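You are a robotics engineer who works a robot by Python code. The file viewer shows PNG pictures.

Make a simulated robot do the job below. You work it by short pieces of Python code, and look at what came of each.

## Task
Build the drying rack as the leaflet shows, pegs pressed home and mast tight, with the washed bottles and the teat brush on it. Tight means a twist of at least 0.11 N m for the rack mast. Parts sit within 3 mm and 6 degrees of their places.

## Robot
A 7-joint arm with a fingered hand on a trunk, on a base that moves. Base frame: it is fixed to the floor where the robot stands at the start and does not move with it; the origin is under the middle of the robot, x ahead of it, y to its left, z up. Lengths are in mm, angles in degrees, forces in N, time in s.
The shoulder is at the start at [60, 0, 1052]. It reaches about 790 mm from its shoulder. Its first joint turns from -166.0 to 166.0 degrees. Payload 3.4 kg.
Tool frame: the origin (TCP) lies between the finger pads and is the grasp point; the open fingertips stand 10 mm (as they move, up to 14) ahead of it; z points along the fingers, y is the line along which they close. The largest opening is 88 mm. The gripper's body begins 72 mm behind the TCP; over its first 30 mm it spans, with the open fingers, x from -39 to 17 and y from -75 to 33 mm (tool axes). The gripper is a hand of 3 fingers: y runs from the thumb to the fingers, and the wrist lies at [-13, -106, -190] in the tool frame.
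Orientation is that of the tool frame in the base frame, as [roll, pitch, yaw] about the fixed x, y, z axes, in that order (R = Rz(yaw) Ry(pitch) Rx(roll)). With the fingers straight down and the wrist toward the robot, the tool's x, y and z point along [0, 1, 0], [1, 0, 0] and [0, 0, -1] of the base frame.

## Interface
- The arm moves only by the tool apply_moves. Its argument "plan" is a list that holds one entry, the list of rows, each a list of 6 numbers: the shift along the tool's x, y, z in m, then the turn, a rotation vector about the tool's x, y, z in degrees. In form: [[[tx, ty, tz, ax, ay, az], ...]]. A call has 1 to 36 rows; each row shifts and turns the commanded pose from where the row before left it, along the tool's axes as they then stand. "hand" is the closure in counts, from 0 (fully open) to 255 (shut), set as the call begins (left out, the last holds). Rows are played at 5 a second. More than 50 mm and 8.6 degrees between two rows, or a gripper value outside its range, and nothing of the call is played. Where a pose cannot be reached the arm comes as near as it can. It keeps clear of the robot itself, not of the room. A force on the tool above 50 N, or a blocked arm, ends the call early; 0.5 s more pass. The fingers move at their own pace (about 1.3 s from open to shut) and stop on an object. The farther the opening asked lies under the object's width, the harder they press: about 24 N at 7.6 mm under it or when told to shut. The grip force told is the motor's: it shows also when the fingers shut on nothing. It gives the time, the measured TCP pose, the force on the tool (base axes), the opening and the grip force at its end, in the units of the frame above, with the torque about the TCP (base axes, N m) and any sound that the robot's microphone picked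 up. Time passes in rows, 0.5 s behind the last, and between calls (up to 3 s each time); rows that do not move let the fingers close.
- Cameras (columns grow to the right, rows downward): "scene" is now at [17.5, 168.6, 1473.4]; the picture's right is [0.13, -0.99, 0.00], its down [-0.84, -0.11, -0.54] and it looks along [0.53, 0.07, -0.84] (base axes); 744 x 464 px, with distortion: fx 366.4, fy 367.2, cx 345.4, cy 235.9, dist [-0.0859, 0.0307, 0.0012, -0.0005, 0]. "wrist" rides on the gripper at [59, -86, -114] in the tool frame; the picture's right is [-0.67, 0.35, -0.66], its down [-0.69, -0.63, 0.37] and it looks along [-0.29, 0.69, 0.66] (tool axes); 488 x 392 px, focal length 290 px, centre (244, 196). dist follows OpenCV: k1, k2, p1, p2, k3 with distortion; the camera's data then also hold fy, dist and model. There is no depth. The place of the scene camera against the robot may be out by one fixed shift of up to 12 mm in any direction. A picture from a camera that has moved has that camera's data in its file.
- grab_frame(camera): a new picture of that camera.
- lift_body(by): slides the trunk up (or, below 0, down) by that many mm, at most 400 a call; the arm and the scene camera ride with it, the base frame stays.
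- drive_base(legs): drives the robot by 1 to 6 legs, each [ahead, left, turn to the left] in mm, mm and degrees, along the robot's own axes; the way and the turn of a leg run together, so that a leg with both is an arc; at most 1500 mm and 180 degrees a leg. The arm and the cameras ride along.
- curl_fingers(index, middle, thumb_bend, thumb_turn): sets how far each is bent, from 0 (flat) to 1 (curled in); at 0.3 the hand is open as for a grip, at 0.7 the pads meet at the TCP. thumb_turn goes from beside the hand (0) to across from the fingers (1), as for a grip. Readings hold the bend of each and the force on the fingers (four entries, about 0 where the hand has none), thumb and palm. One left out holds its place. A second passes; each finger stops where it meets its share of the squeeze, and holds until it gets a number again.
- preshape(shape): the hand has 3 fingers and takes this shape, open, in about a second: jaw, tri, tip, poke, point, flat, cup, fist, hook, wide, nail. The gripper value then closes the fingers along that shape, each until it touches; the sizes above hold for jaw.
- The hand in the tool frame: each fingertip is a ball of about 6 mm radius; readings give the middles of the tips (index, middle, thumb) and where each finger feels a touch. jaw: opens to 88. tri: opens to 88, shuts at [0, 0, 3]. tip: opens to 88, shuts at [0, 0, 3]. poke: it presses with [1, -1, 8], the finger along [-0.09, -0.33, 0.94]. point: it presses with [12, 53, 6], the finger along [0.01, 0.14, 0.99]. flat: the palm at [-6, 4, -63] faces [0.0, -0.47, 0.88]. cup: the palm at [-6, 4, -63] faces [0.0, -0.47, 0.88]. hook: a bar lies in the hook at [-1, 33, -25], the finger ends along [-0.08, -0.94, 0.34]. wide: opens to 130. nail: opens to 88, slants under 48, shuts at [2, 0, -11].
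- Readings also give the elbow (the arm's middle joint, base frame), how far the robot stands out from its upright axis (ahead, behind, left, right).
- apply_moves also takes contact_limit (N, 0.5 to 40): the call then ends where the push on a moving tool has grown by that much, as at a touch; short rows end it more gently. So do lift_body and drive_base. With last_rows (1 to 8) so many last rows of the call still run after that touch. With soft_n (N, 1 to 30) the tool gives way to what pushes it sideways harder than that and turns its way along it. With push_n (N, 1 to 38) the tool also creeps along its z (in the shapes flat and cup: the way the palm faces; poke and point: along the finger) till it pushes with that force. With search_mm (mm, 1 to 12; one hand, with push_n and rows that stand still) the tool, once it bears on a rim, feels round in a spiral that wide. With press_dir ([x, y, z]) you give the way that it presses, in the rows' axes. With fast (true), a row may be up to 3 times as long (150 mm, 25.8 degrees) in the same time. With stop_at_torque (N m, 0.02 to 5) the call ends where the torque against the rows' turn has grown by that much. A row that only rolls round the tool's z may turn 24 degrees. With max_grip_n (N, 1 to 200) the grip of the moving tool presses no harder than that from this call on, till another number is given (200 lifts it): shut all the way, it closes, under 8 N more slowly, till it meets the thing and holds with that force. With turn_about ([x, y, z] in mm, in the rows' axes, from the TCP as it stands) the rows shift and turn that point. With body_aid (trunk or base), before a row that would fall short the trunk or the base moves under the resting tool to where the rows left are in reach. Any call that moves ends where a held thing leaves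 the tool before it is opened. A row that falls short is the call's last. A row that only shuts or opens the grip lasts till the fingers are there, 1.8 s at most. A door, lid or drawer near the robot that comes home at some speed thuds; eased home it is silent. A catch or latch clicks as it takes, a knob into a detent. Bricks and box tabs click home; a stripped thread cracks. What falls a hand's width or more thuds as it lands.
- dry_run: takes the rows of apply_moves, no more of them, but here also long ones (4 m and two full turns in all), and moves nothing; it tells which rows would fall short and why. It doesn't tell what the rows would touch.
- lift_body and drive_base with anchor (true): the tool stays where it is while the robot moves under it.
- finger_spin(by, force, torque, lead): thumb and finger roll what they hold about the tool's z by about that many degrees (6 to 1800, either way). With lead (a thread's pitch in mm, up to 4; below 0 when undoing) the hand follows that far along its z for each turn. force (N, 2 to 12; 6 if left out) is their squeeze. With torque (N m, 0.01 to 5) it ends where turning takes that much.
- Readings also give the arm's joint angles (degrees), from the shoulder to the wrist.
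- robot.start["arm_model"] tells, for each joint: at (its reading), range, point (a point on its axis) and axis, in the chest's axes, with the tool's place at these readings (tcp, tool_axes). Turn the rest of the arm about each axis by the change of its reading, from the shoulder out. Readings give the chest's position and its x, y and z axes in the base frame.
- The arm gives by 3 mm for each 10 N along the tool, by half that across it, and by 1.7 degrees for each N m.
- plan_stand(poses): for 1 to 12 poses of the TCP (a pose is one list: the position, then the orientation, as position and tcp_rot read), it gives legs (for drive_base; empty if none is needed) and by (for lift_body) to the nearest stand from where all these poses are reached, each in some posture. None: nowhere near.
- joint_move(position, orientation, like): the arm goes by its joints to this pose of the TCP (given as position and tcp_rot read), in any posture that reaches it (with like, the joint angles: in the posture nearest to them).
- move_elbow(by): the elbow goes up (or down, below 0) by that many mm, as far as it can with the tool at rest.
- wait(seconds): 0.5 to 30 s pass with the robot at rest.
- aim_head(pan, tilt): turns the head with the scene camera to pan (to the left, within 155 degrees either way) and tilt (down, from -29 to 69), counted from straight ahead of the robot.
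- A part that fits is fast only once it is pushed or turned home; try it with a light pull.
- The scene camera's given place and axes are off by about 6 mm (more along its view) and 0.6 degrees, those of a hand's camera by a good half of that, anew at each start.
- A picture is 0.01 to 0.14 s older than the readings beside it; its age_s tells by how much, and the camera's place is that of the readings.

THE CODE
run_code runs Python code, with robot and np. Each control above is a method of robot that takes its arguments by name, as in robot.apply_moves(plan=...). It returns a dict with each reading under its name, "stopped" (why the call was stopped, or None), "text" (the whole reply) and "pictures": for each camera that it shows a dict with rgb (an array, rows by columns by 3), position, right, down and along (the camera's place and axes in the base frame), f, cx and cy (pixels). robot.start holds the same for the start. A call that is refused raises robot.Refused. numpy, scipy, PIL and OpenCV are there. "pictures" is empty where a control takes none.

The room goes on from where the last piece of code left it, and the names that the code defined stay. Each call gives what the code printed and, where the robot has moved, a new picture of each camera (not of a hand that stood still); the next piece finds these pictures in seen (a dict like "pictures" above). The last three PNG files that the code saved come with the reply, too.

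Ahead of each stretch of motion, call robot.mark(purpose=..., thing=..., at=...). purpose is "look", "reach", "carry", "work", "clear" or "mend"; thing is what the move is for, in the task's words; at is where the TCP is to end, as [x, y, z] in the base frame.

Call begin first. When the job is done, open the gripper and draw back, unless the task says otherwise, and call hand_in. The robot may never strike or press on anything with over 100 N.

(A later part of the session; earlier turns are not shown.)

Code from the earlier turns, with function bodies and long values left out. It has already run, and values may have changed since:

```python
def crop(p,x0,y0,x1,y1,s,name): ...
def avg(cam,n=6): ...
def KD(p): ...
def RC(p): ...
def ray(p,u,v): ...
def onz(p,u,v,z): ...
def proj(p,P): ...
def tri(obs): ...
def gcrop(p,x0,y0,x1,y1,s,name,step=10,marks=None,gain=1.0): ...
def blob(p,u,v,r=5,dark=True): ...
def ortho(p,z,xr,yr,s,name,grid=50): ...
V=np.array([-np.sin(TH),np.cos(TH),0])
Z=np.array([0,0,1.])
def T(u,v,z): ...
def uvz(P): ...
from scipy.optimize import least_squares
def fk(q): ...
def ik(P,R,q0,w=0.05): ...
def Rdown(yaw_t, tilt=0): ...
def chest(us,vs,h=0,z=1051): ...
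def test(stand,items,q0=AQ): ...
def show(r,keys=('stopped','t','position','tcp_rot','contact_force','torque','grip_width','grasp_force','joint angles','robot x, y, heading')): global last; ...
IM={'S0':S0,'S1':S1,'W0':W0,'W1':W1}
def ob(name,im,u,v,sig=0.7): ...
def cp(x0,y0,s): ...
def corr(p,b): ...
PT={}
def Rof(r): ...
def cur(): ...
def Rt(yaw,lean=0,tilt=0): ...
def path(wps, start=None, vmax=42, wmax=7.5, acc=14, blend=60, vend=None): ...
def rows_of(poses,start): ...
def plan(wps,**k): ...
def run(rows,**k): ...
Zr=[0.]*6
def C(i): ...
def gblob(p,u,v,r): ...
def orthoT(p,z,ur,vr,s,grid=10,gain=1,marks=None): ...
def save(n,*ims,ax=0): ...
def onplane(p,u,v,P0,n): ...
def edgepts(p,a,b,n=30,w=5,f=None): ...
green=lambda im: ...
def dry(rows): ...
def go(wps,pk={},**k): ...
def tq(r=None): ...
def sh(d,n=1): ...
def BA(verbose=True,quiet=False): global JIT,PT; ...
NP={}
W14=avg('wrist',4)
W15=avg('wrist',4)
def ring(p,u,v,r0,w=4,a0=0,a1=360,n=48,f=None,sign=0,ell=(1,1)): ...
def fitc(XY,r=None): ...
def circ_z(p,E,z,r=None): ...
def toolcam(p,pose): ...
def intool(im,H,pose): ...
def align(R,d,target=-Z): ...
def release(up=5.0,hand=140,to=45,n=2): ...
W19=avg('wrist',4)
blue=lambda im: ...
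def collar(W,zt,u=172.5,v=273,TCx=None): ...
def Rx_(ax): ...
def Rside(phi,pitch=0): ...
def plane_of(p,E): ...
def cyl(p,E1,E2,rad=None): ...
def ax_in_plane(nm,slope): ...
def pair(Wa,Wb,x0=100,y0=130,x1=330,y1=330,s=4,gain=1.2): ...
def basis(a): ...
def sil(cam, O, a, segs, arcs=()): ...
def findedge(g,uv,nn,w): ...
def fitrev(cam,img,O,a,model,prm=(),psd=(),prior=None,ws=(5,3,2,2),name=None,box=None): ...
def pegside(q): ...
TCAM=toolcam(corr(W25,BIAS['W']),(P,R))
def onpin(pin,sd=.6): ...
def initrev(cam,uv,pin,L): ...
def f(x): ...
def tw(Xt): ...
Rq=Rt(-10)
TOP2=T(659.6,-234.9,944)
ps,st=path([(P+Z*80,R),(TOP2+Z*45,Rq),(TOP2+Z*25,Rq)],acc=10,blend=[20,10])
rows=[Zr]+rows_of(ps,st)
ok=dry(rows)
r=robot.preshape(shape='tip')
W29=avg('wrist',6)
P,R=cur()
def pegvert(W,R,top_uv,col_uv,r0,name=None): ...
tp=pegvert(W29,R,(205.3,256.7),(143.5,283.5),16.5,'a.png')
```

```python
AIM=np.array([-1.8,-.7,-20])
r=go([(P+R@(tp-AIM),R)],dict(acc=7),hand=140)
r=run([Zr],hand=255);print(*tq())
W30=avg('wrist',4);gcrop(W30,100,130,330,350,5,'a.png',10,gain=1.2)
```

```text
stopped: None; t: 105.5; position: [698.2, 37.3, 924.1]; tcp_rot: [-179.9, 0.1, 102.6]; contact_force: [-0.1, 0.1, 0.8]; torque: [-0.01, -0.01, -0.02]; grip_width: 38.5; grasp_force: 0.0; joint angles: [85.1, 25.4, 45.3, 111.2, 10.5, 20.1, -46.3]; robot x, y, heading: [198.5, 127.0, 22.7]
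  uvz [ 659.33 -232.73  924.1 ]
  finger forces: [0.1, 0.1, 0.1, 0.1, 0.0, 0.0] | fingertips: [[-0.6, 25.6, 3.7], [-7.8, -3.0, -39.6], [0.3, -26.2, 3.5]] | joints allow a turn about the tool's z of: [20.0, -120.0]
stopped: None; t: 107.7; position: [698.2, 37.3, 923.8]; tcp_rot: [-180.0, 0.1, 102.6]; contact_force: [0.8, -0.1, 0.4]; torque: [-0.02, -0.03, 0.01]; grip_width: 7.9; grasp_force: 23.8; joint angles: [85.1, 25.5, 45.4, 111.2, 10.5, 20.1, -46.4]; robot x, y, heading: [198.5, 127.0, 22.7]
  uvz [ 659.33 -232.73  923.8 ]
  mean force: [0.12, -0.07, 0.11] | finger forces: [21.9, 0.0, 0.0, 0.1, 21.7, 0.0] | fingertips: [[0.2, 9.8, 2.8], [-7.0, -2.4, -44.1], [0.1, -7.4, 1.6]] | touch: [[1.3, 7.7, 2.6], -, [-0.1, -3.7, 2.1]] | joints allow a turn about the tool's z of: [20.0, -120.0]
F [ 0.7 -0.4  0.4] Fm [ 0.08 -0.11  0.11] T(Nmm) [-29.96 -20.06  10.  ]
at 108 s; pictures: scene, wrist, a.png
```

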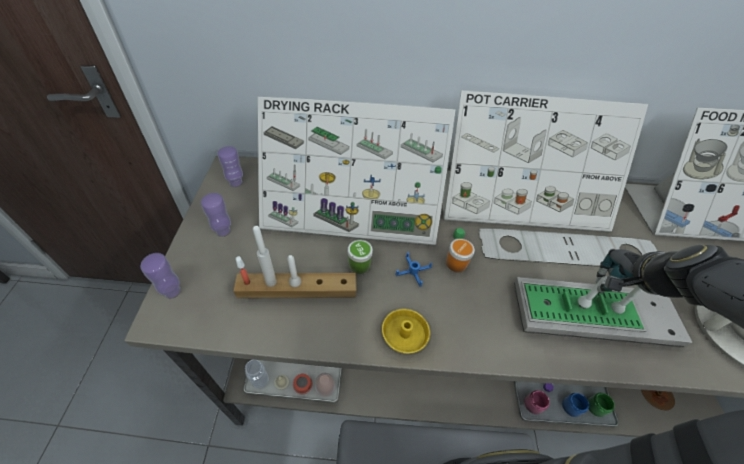

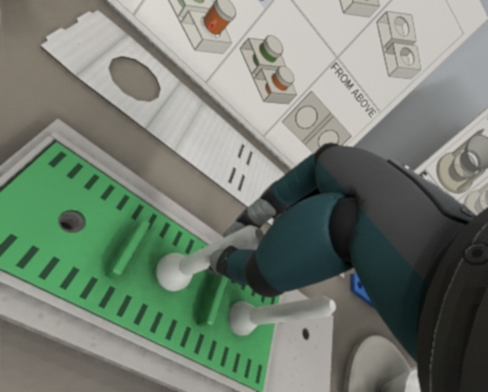

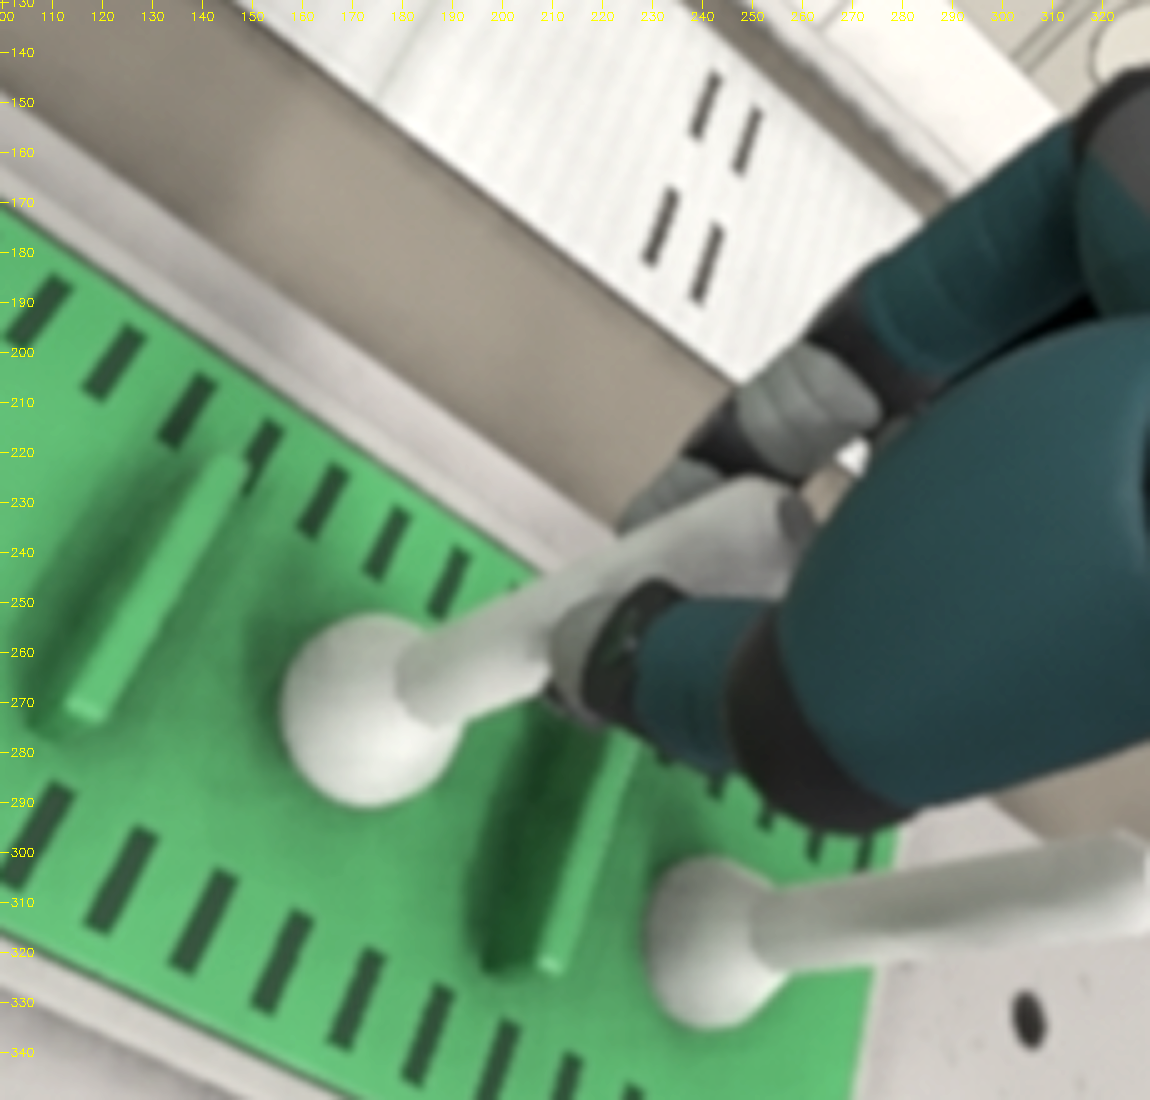

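```python
P,R=cur();robot.mark(purpose='work',thing='second peg (press home)',at=(P-Z*10).tolist())
r=run([Zr]*9,push_n=20,press_dir=(R.T@-Z).tolist());print(*tq())
W31=avg('wrist',4);gcrop(W31,100,130,360,370,5,'a.png',10,gain=1.1)
```

```text
stopped: None; t: 109.7; position: [699.1, 35.9, 913.3]; tcp_rot: [179.6, 0.3, 102.5]; contact_force: [-2.6, -0.5, 20.4]; torque: [-0.01, -0.04, -0.01]; grip_width: 8.5; grasp_force: 23.6; joint angles: [84.2, 27.4, 44.5, 111.5, 9.8, 17.7, -46.8]; robot x, y, heading: [198.5, 127.0, 22.7]
  uvz [ 659.62 -234.37  913.3 ]
  mean force: [-0.86, -0.41, 11.19] | finger forces: [23.9, 0.0, 0.0, 0.1, 26.4, 0.0] | fingertips: [[0.2, 9.8, 2.8], [-7.1, -1.3, -48.5], [0.1, -7.4, 1.6]] | touch: [[1.3, 8.8, 2.4], -, [0.3, -3.8, 2.8]] | joints allow a turn about the tool's z of: [20.0, -130.0] | heard: snap
F [-2.59  0.53 20.4 ] Fm [-0.95 -0.05 11.19] T(Nmm) [-24.55 -33.13 -10.  ]
at 110 s; pictures: scene, wrist, a.png
```

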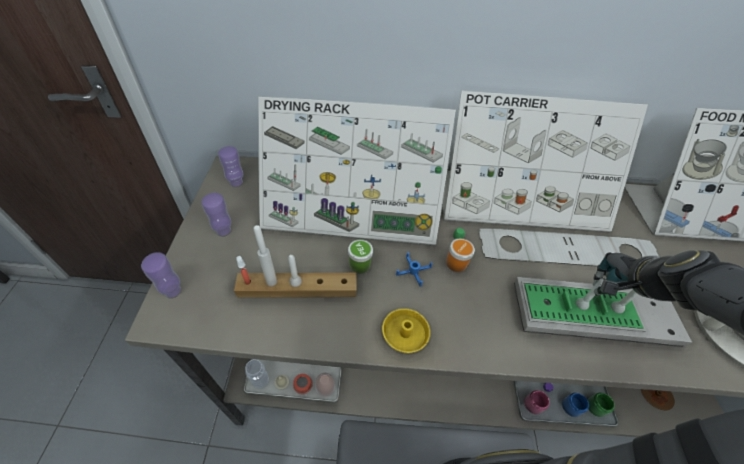

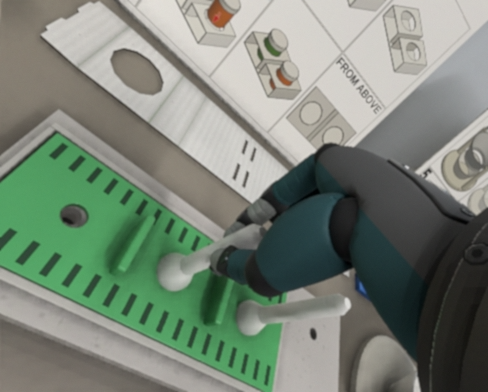

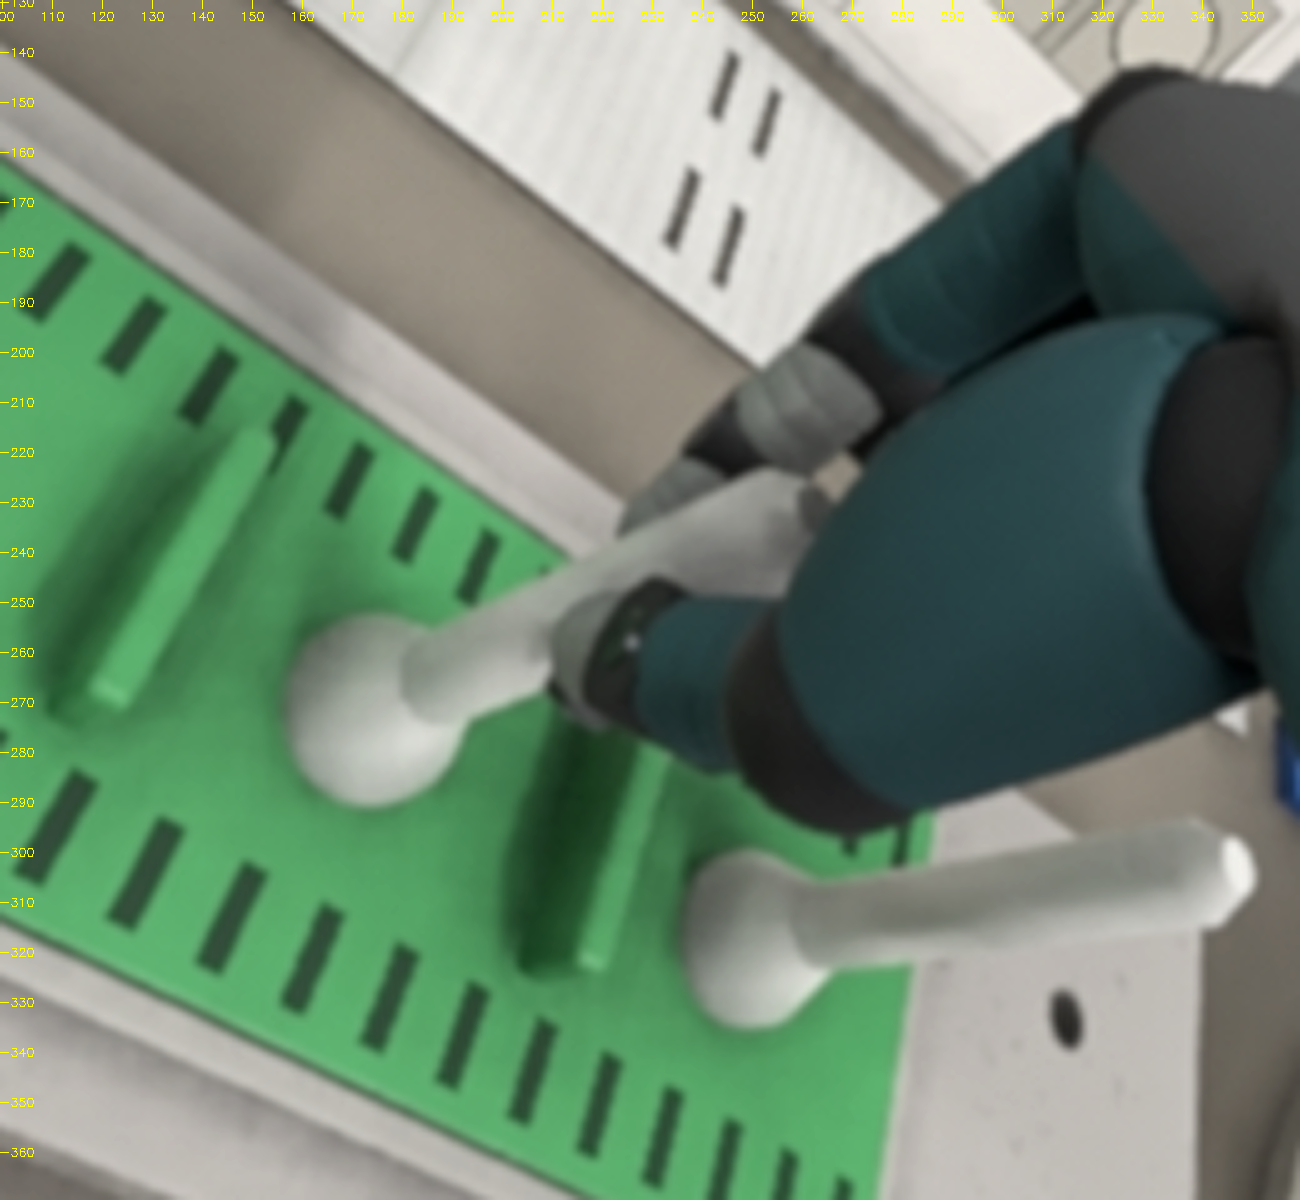

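```python
P,R=cur();robot.mark(purpose='clear',thing='second peg',at=(P+Z*50).tolist())
r=run(sh(Z*6)+[Zr]+plan([(P+Z*50,Rq)],acc=14,vend=30),hand=140)
Rg=Rt(20);GP=NP['p1']+Rg@np.array([1.8,.7,20])
robot.mark(purpose='reach',thing='third peg',at=GP.tolist())
r=go([(T(662,-150,980),Rt(-4)),(GP+Z*62-V*25,Rg),(GP+Z*38,Rg)],dict(blend=[50,30],vend=9))
W32=avg('wrist',6);IM['W32']=W32;P,R=cur()
gcrop(W32,0,0,330,392,3,'a.png',20,gain=1.1,marks=proj(C('W32'),[NP['p1']]))
```

```text
stopped: None; t: 111.3; position: [698.8, 36.7, 960.3]; tcp_rot: [-179.4, -0.2, 102.4]; contact_force: [0.2, -0.6, 0.3]; torque: [0.02, -0.03, 0.0]; grip_width: 39.5; grasp_force: 0.0; joint angles: [86.0, 20.9, 46.3, 108.3, 12.1, 27.0, -44.8]; robot x, y, heading: [198.5, 127.1, 22.7]
  uvz [ 659.65 -233.51  960.3 ]
  finger forces: [0.1, 0.1, 0.1, 0.0, 0.1, 0.0] | fingertips: [[-0.9, 26.5, 3.0], [-7.0, -2.8, -39.8], [-0.5, -25.7, 1.9]] | joints allow a turn about the tool's z of: [20.0, -110.0]
stopped: None; t: 115.9; position: [481.2, 579.6, 953.3]; tcp_rot: [179.9, 0.0, 132.6]; contact_force: [0.3, 0.0, 0.4]; torque: [-0.01, -0.01, 0.01]; grip_width: 40.2; grasp_force: 0.1; joint angles: [76.0, -49.0, 98.8, 107.7, 66.0, 36.6, -22.9]; robot x, y, heading: [198.5, 127.0, 22.7]
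  uvz [666.37 351.33 953.3 ]
  finger forces: [0.0, 0.0, 0.0, 0.0, 0.0, 0.0] | fingertips: [[-0.9, 26.5, 3.0], [-7.0, -2.8, -39.8], [-0.5, -25.7, 1.9]] | joints allow a turn about the tool's z of: [110.0, -140.0]
at 116 s; pictures: scene, wrist, a.png
```

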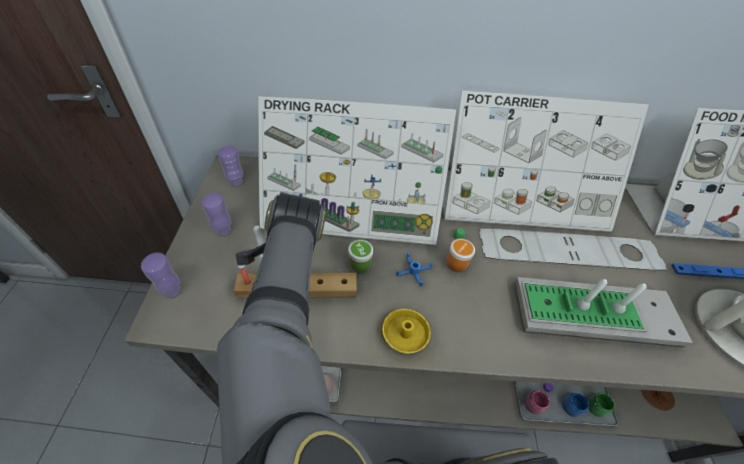

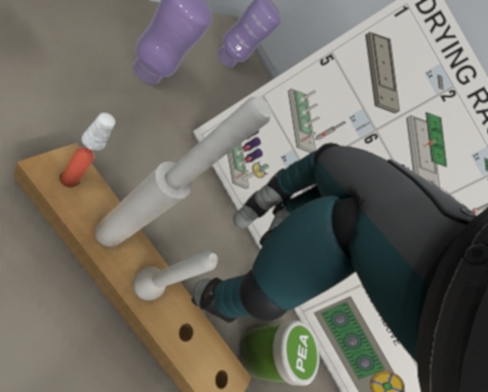

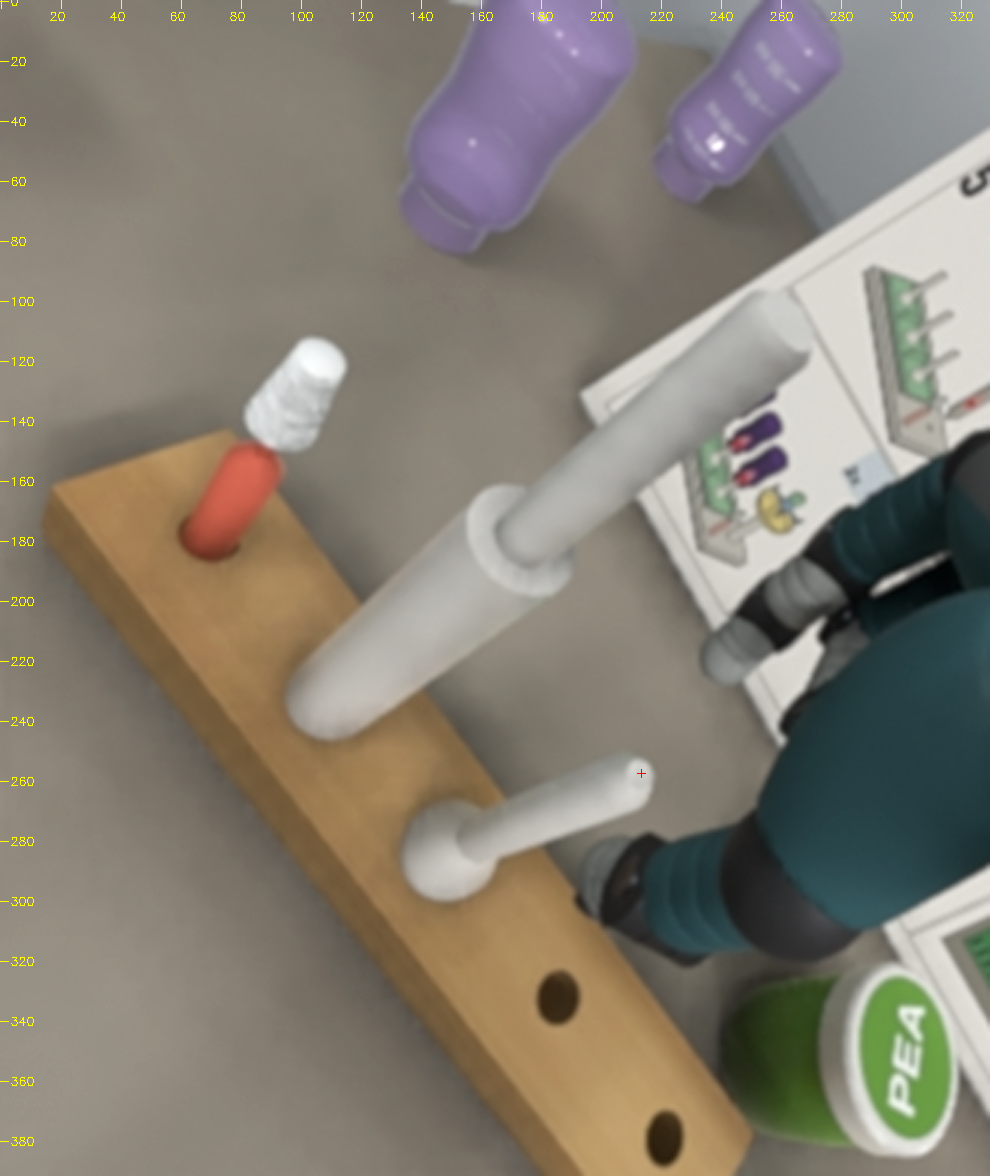

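```python
tuv=blob(W32,213,257.5,r=4,dark=False);print(tuv)
tp=pegvert(W32,R,(212.7,257.6),(149.5,283),16.5,'b.png');print(tp)
r=go([(P+R@(tp-AIM),R)],dict(acc=7))
W33=avg('wrist',6);IM['W33']=W33;P,R=cur()
pair(W14,W33,150,200,290,310,s=6)
```

```text
(211.4488997555012, 257.4449877750611)
[-4.3   1.5  23.21]
stopped: None; t: 117.3; position: [484.4, 578.9, 910.7]; tcp_rot: [179.9, 0.1, 132.6]; contact_force: [-1.0, 0.1, -0.9]; torque: [0.02, 0.05, 0.0]; grip_width: 40.2; grasp_force: 0.1; joint angles: [80.3, -50.5, 106.2, 109.5, 73.3, 30.9, -29.1]; robot x, y, heading: [198.5, 127.0, 22.7]
  uvz [669.06 349.46 910.7 ]
  finger forces: [0.0, 0.0, 0.1, 0.1, 0.1, 0.0] | fingertips: [[-0.9, 26.5, 3.0], [-7.0, -2.8, -39.8], [-0.5, -25.7, 1.9]] | joints allow a turn about the tool's z of: [120.0, -150.0]
at 117 s; pictures: scene, wrist, b.png, a.png
```

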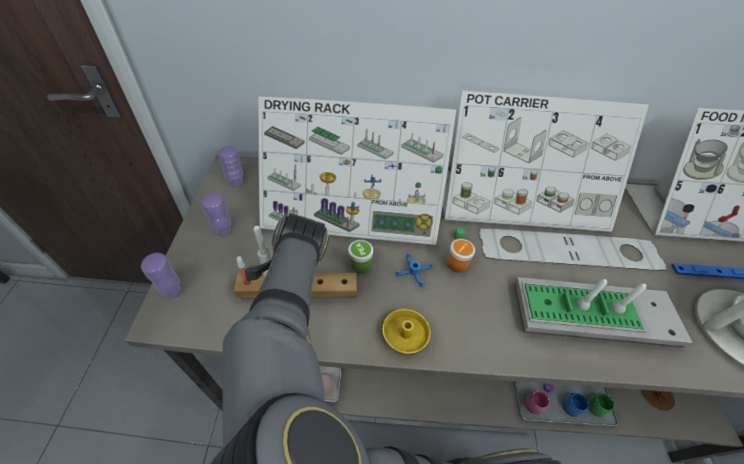

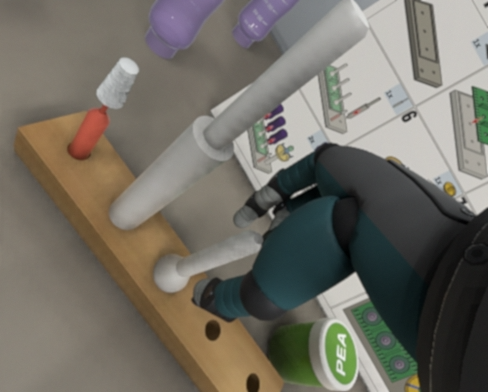

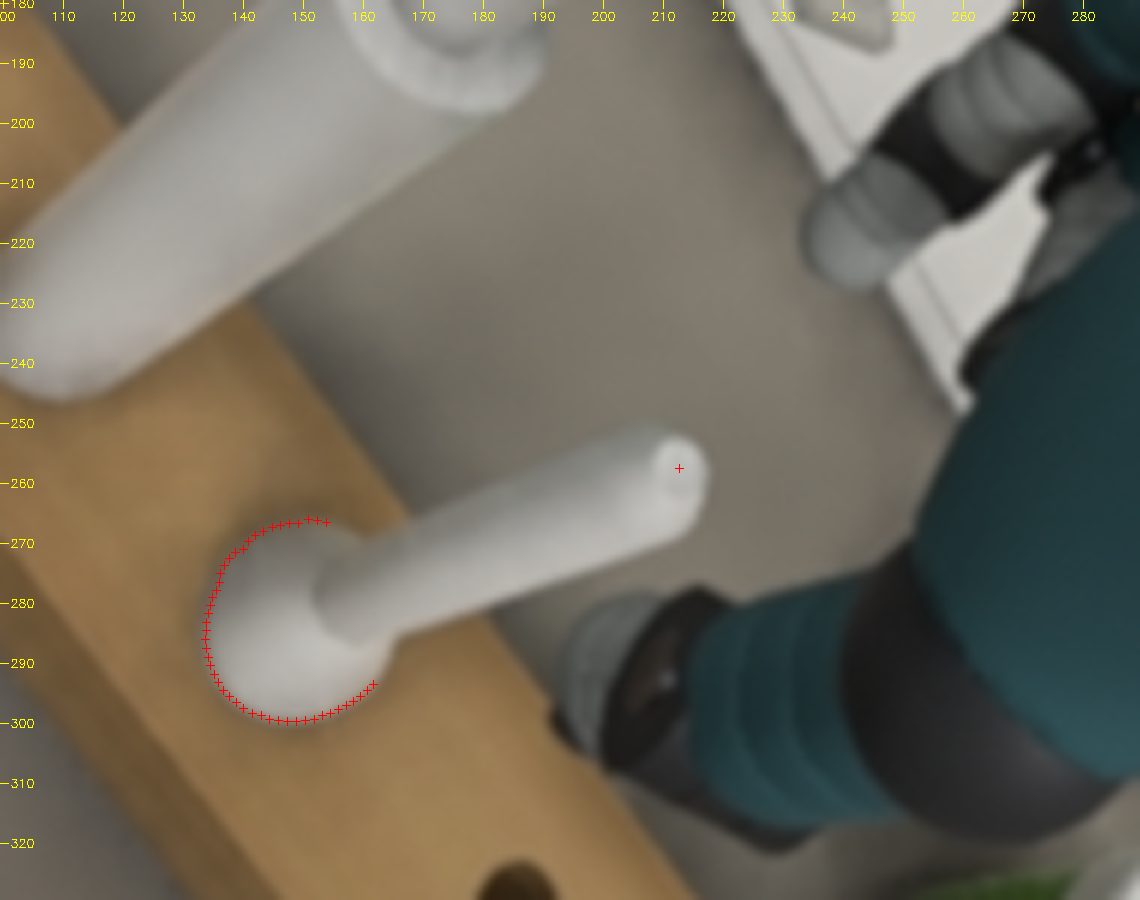

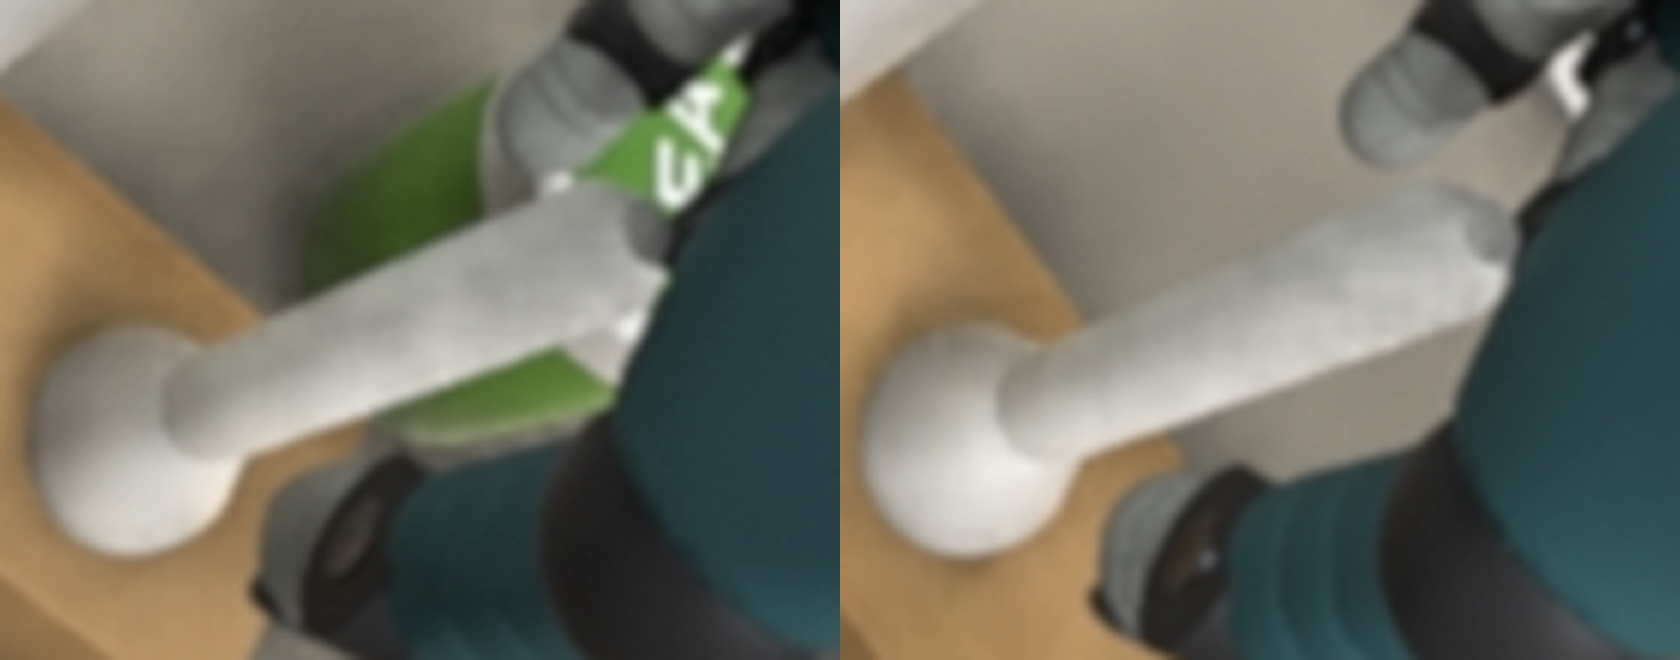

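```python
for nm,W,Rr,t,cc,zz in [('W14',W14,Rt(5),(257.5,238.3),(172.5,273),913.3),('W19',W19,Rt(8),(257.5,236.3),(172,271),912.5),('W33',W33,R,(257.9,238.4),(171,273),P[2])]:
    u,v=cc
    for _ in range(2):
        E=ring(W,u,v,18.5,w=3,a0=40,a1=290,f=blue,sign=-1);(u,v),r0,_=fitc(E)
    print(nm,pegvert(W,Rr,t,cc,18),'by z: top',onplane(TCAM,*t,np.array([0,0,zz-933.6]),Z),'collar',circ_z(TCAM,E,zz-849.3)[:2],(round(u,1),round(v,1),round(r0,2)))
```

```text
W14 [ -1.7   -0.69 -19.37] by z: top [ -0.87  -1.23 -20.3 ] collar (array([-1.43, -1.14, 64.  ]), np.float64(12.771120079579921)) (np.float64(173.2), np.float64(272.6), np.float64(18.61))
W19 [ -0.5   -0.15 -20.17] by z: top [  0.06  -1.02 -21.1 ] collar (array([-0.19, -0.58, 63.2 ]), np.float64(12.750950823395996)) (np.float64(172.9), np.float64(270.6), np.float64(18.69))
W33 [ -0.44  -2.21 -21.43] by z: top [  0.5   -3.47 -22.9 ] collar (array([ 0.18, -3.15, 61.4 ]), np.float64(12.643469270798168)) (np.float64(171.8), np.float64(272.9), np.float64(18.87))
at 117 s; pictures: none, as the robot has not moved
```

```python
r=run(sh(R@np.array([1.8,-1.5,-1.0]))+[Zr])
W34=avg('wrist',6);IM['W34']=W34;P,R=cur()
def toppx(W,u,v):
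    g=W['rgb'].astype(float).mean(2);return u,v
gcrop(W34,150,200,290,310,8,'a.png',10,gain=1.3)
u,v=172.5,273
for _ in range(2):
    E=ring(W34,u,v,18.5,w=3,a0=40,a1=290,f=blue,sign=-1);(u,v),r0,_=fitc(E)
print(circ_z(TCAM,E,62.8)[:2],u,v,r0)
```

```text
stopped: None; t: 118.0; position: [482.4, 578.9, 910.6]; tcp_rot: [179.9, 0.0, 132.6]; contact_force: [-0.3, 0.2, -0.1]; torque: [0.02, 0.03, -0.03]; grip_width: 40.2; grasp_force: 0.0; joint angles: [79.8, -50.5, 105.9, 109.6, 73.1, 31.0, -28.7]; robot x, y, heading: [198.5, 127.0, 22.7]
  uvz [667.21 350.23 910.6 ]
  finger forces: [0.0, 0.0, 0.0, 0.0, 0.0, 0.1] | fingertips: [[-0.9, 26.5, 3.0], [-7.0, -2.8, -39.8], [-0.5, -25.7, 1.9]] | joints allow a turn about the tool's z of: [120.0, -150.0]
(array([-1.68, -1.56, 62.8 ]), np.float64(12.705346295894392)) 174.14425219263518 273.030453997166 18.651752896972646
at 118 s; pictures: scene, wrist, a.png
```

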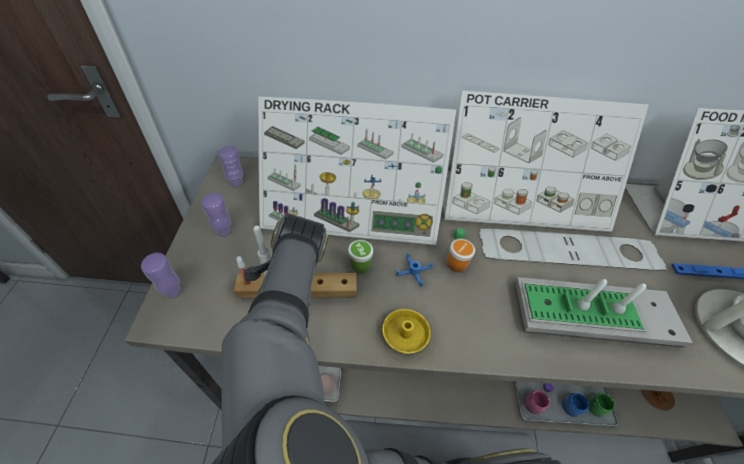

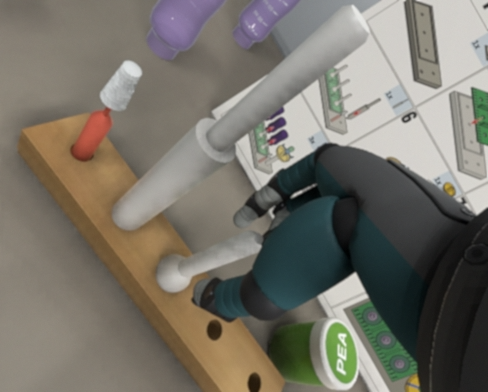

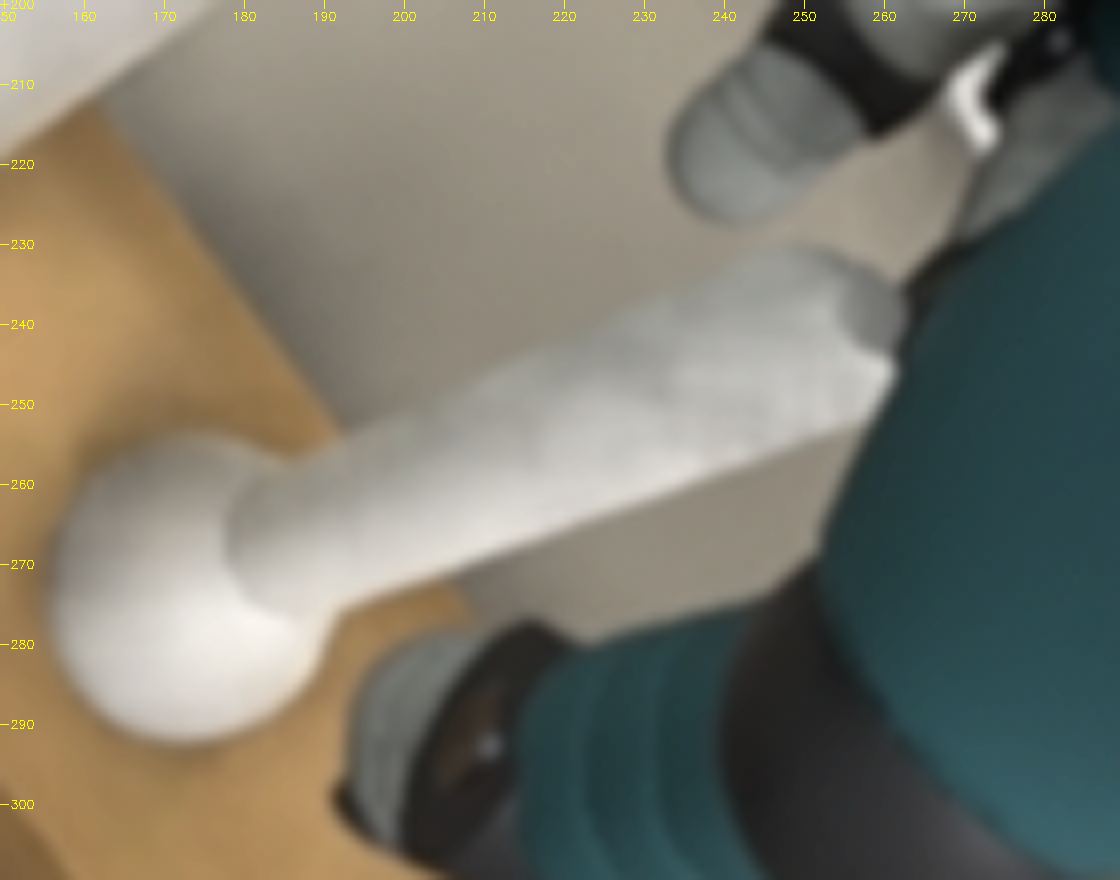

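```python
r=run([Zr],hand=255);print(*tq())
W35=avg('wrist',4);PG,RG=cur();pair(W15,W35,150,200,290,310,s=6)
```

```text
stopped: None; t: 120.3; position: [482.3, 578.8, 910.9]; tcp_rot: [179.8, 0.0, 132.6]; contact_force: [0.2, 0.4, -0.2]; torque: [0.03, -0.03, 0.0]; grip_width: 6.7; grasp_force: 24.2; joint angles: [79.7, -50.5, 105.9, 109.7, 73.1, 30.9, -28.7]; robot x, y, heading: [198.5, 127.0, 22.7]
  uvz [667.08 350.17 910.9 ]
  mean force: [0.15, -0.02, 0.18] | finger forces: [22.6, 0.0, 0.0, 0.0, 22.6, 0.1] | fingertips: [[1.8, 8.4, 3.4], [-7.5, -3.5, -46.0], [-0.1, -9.7, 2.5]] | touch: [[1.4, 4.4, 2.9], -, [0.5, -6.5, 2.3]] | joints allow a turn about the tool's z of: [120.0, -150.0]
F [ 0.34  0.29 -0.2 ] Fm [ 0.13 -0.08  0.18] T(Nmm) [ 16.24 -39.2    0.  ]
at 120 s; pictures: scene, wrist, a.png
```

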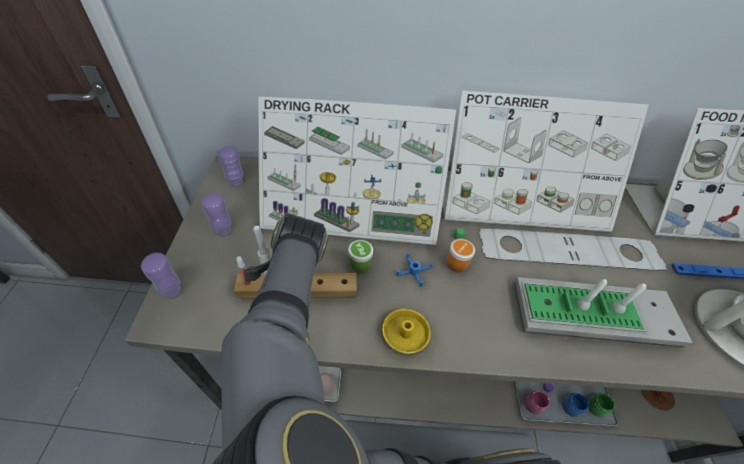

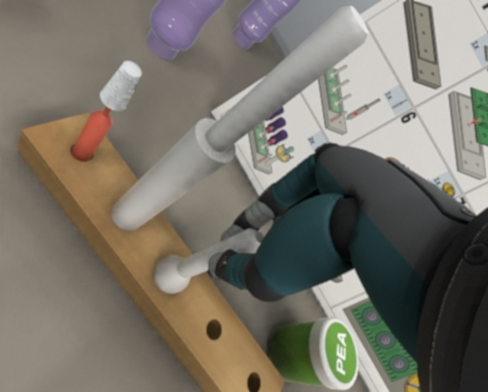

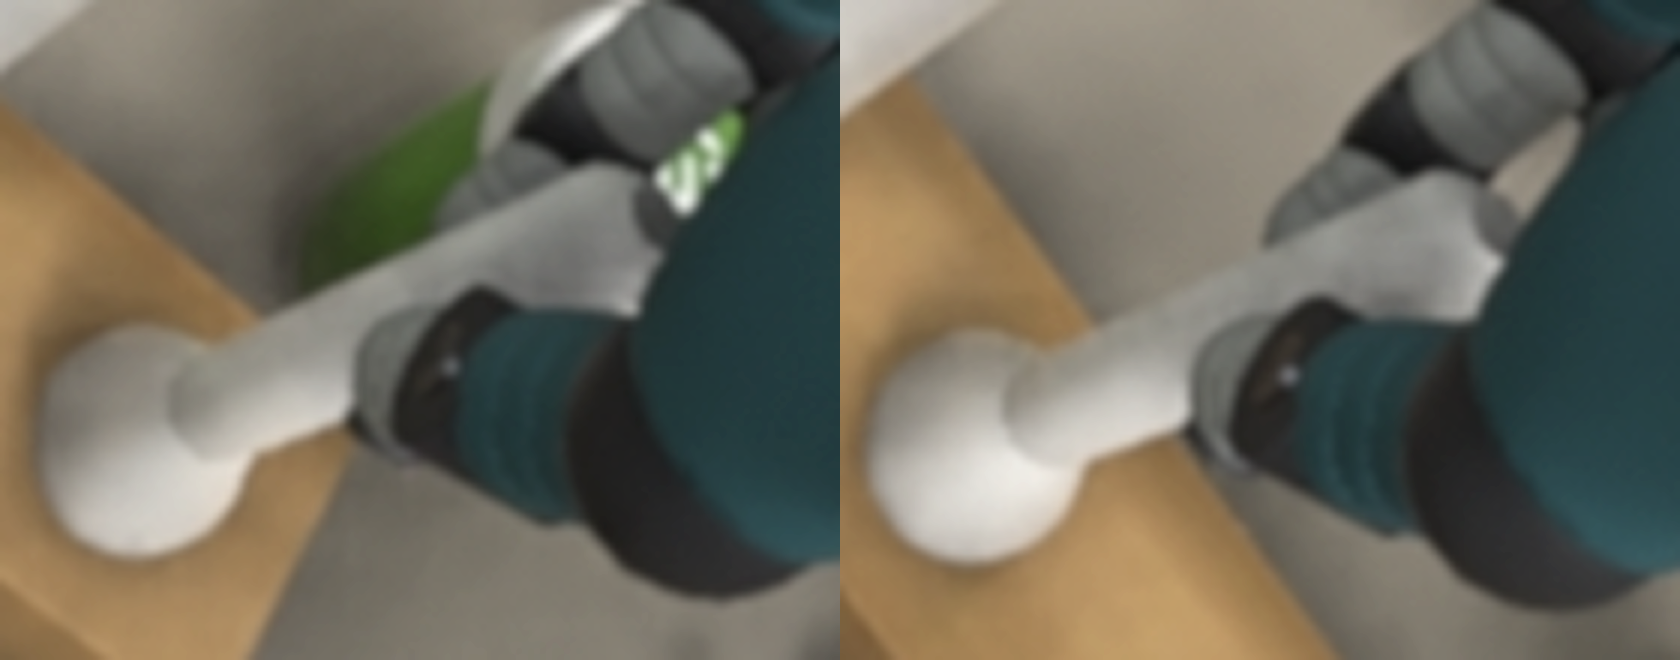

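```python
robot.mark(purpose='carry',thing='third peg',at=(PT['h1']+Z*68).tolist())
r=run(sh(Z*9,3)+[Zr]*4)
W36=avg('wrist',4);pair(W35,W36,150,200,290,310,s=6)
```

```text
stopped: None; t: 121.8; position: [482.5, 578.3, 920.9]; tcp_rot: [179.8, 0.0, 132.6]; contact_force: [0.4, -0.3, -0.4]; torque: [0.0, -0.01, 0.03]; grip_width: 6.7; grasp_force: 23.6; joint angles: [78.9, -50.3, 104.3, 109.3, 71.5, 32.2, -27.2]; robot x, y, heading: [198.5, 127.0, 22.7]
  uvz [667.08 349.63 920.9 ]
  mean force: [0.09, -0.16, 0.01] | finger forces: [22.6, 0.0, 0.1, 0.0, 22.5, 0.0] | fingertips: [[1.8, 8.4, 3.4], [-7.1, -1.9, -49.6], [-0.1, -9.7, 2.5]] | touch: [[1.4, 5.6, 2.8], -, [0.0, -5.5, 2.6]] | joints allow a turn about the tool's z of: [120.0, -150.0]
at 122 s; pictures: scene, wrist, a.png
```

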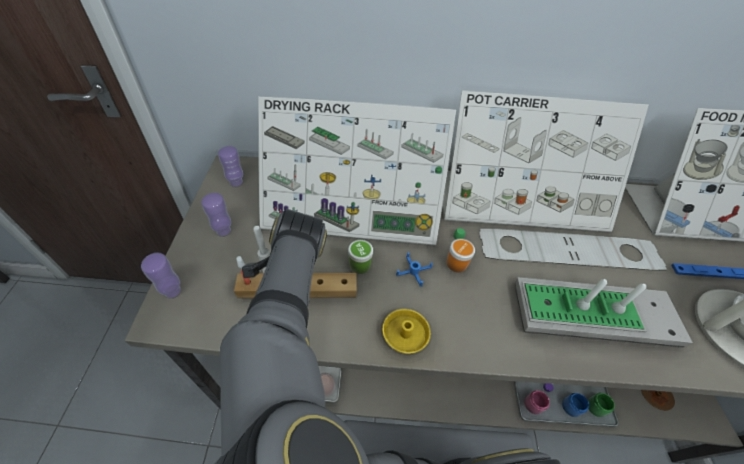

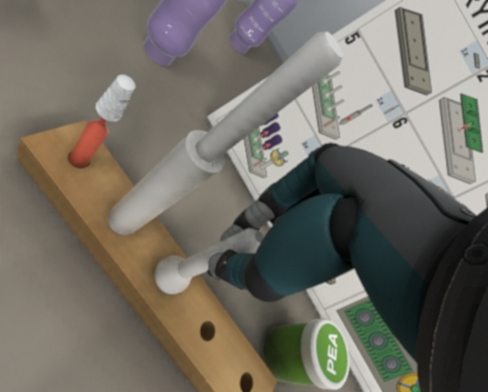

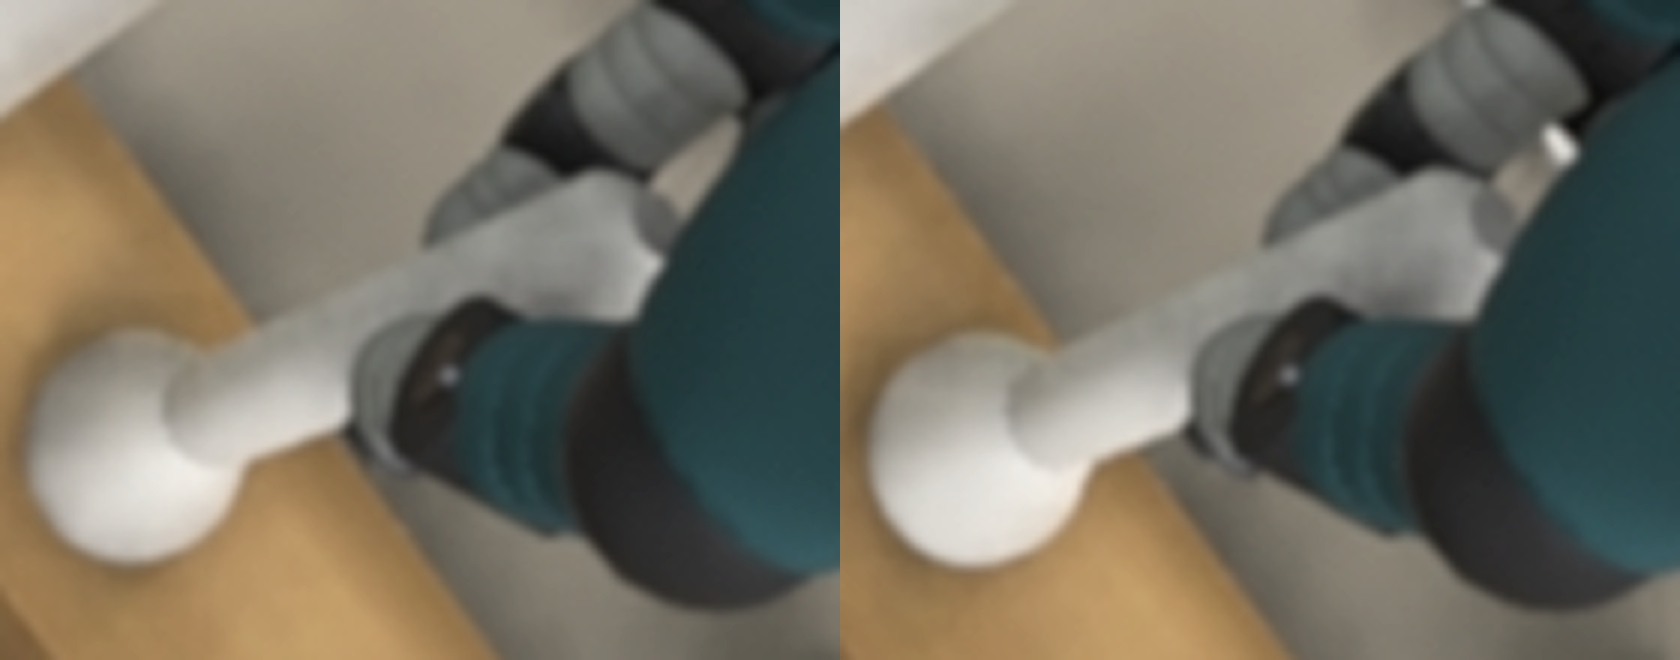

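```python
P,R=cur();Rq=Rt(-8);H1=PT['h1']
r=go([(P+Z*55,R),(T(662,-120,980),Rq),(H1+Z*108,Rq)],dict(acc=9,blend=[30,40]))
W37=avg('wrist',6);IM['W37']=W37;P,R=cur()
pair(W36,W37,120,200,290,310,s=5)
gcrop(W37,60,160,360,392,4,'b.png',10,gain=1.1,marks=proj(C('W37'),[PT[n]+Z*3 for n in ['h1','h2','h3']]+[PT['bBL'],PT['bFL'],PT['hm'],PT['h2']+Z*90.5,PT['h3']+Z*90.5]))
```

```text
stopped: None; t: 126.8; position: [673.3, 103.8, 950.9]; tcp_rot: [-179.7, 0.2, 104.8]; contact_force: [-0.1, 0.1, 0.5]; torque: [0.01, -0.01, -0.01]; grip_width: 7.9; grasp_force: 24.4; joint angles: [94.9, 15.9, 62.6, 120.3, 8.9, 19.7, -37.1]; robot x, y, heading: [198.5, 127.0, 22.7]
  uvz [ 661.77 -161.76  950.9 ]
  finger forces: [28.5, 0.0, 0.0, 0.0, 26.4, 0.0] | fingertips: [[3.4, -11.3, -4.9], [-6.8, -0.6, -49.7], [-13.9, 6.8, -7.1]] | touch: [[2.3, -1.4, -14.3], -, [-10.6, -3.6, -13.9]] | joints allow a turn about the tool's z of: [10.0, -170.0]
at 127 s; pictures: scene, wrist, a.png, b.png
```

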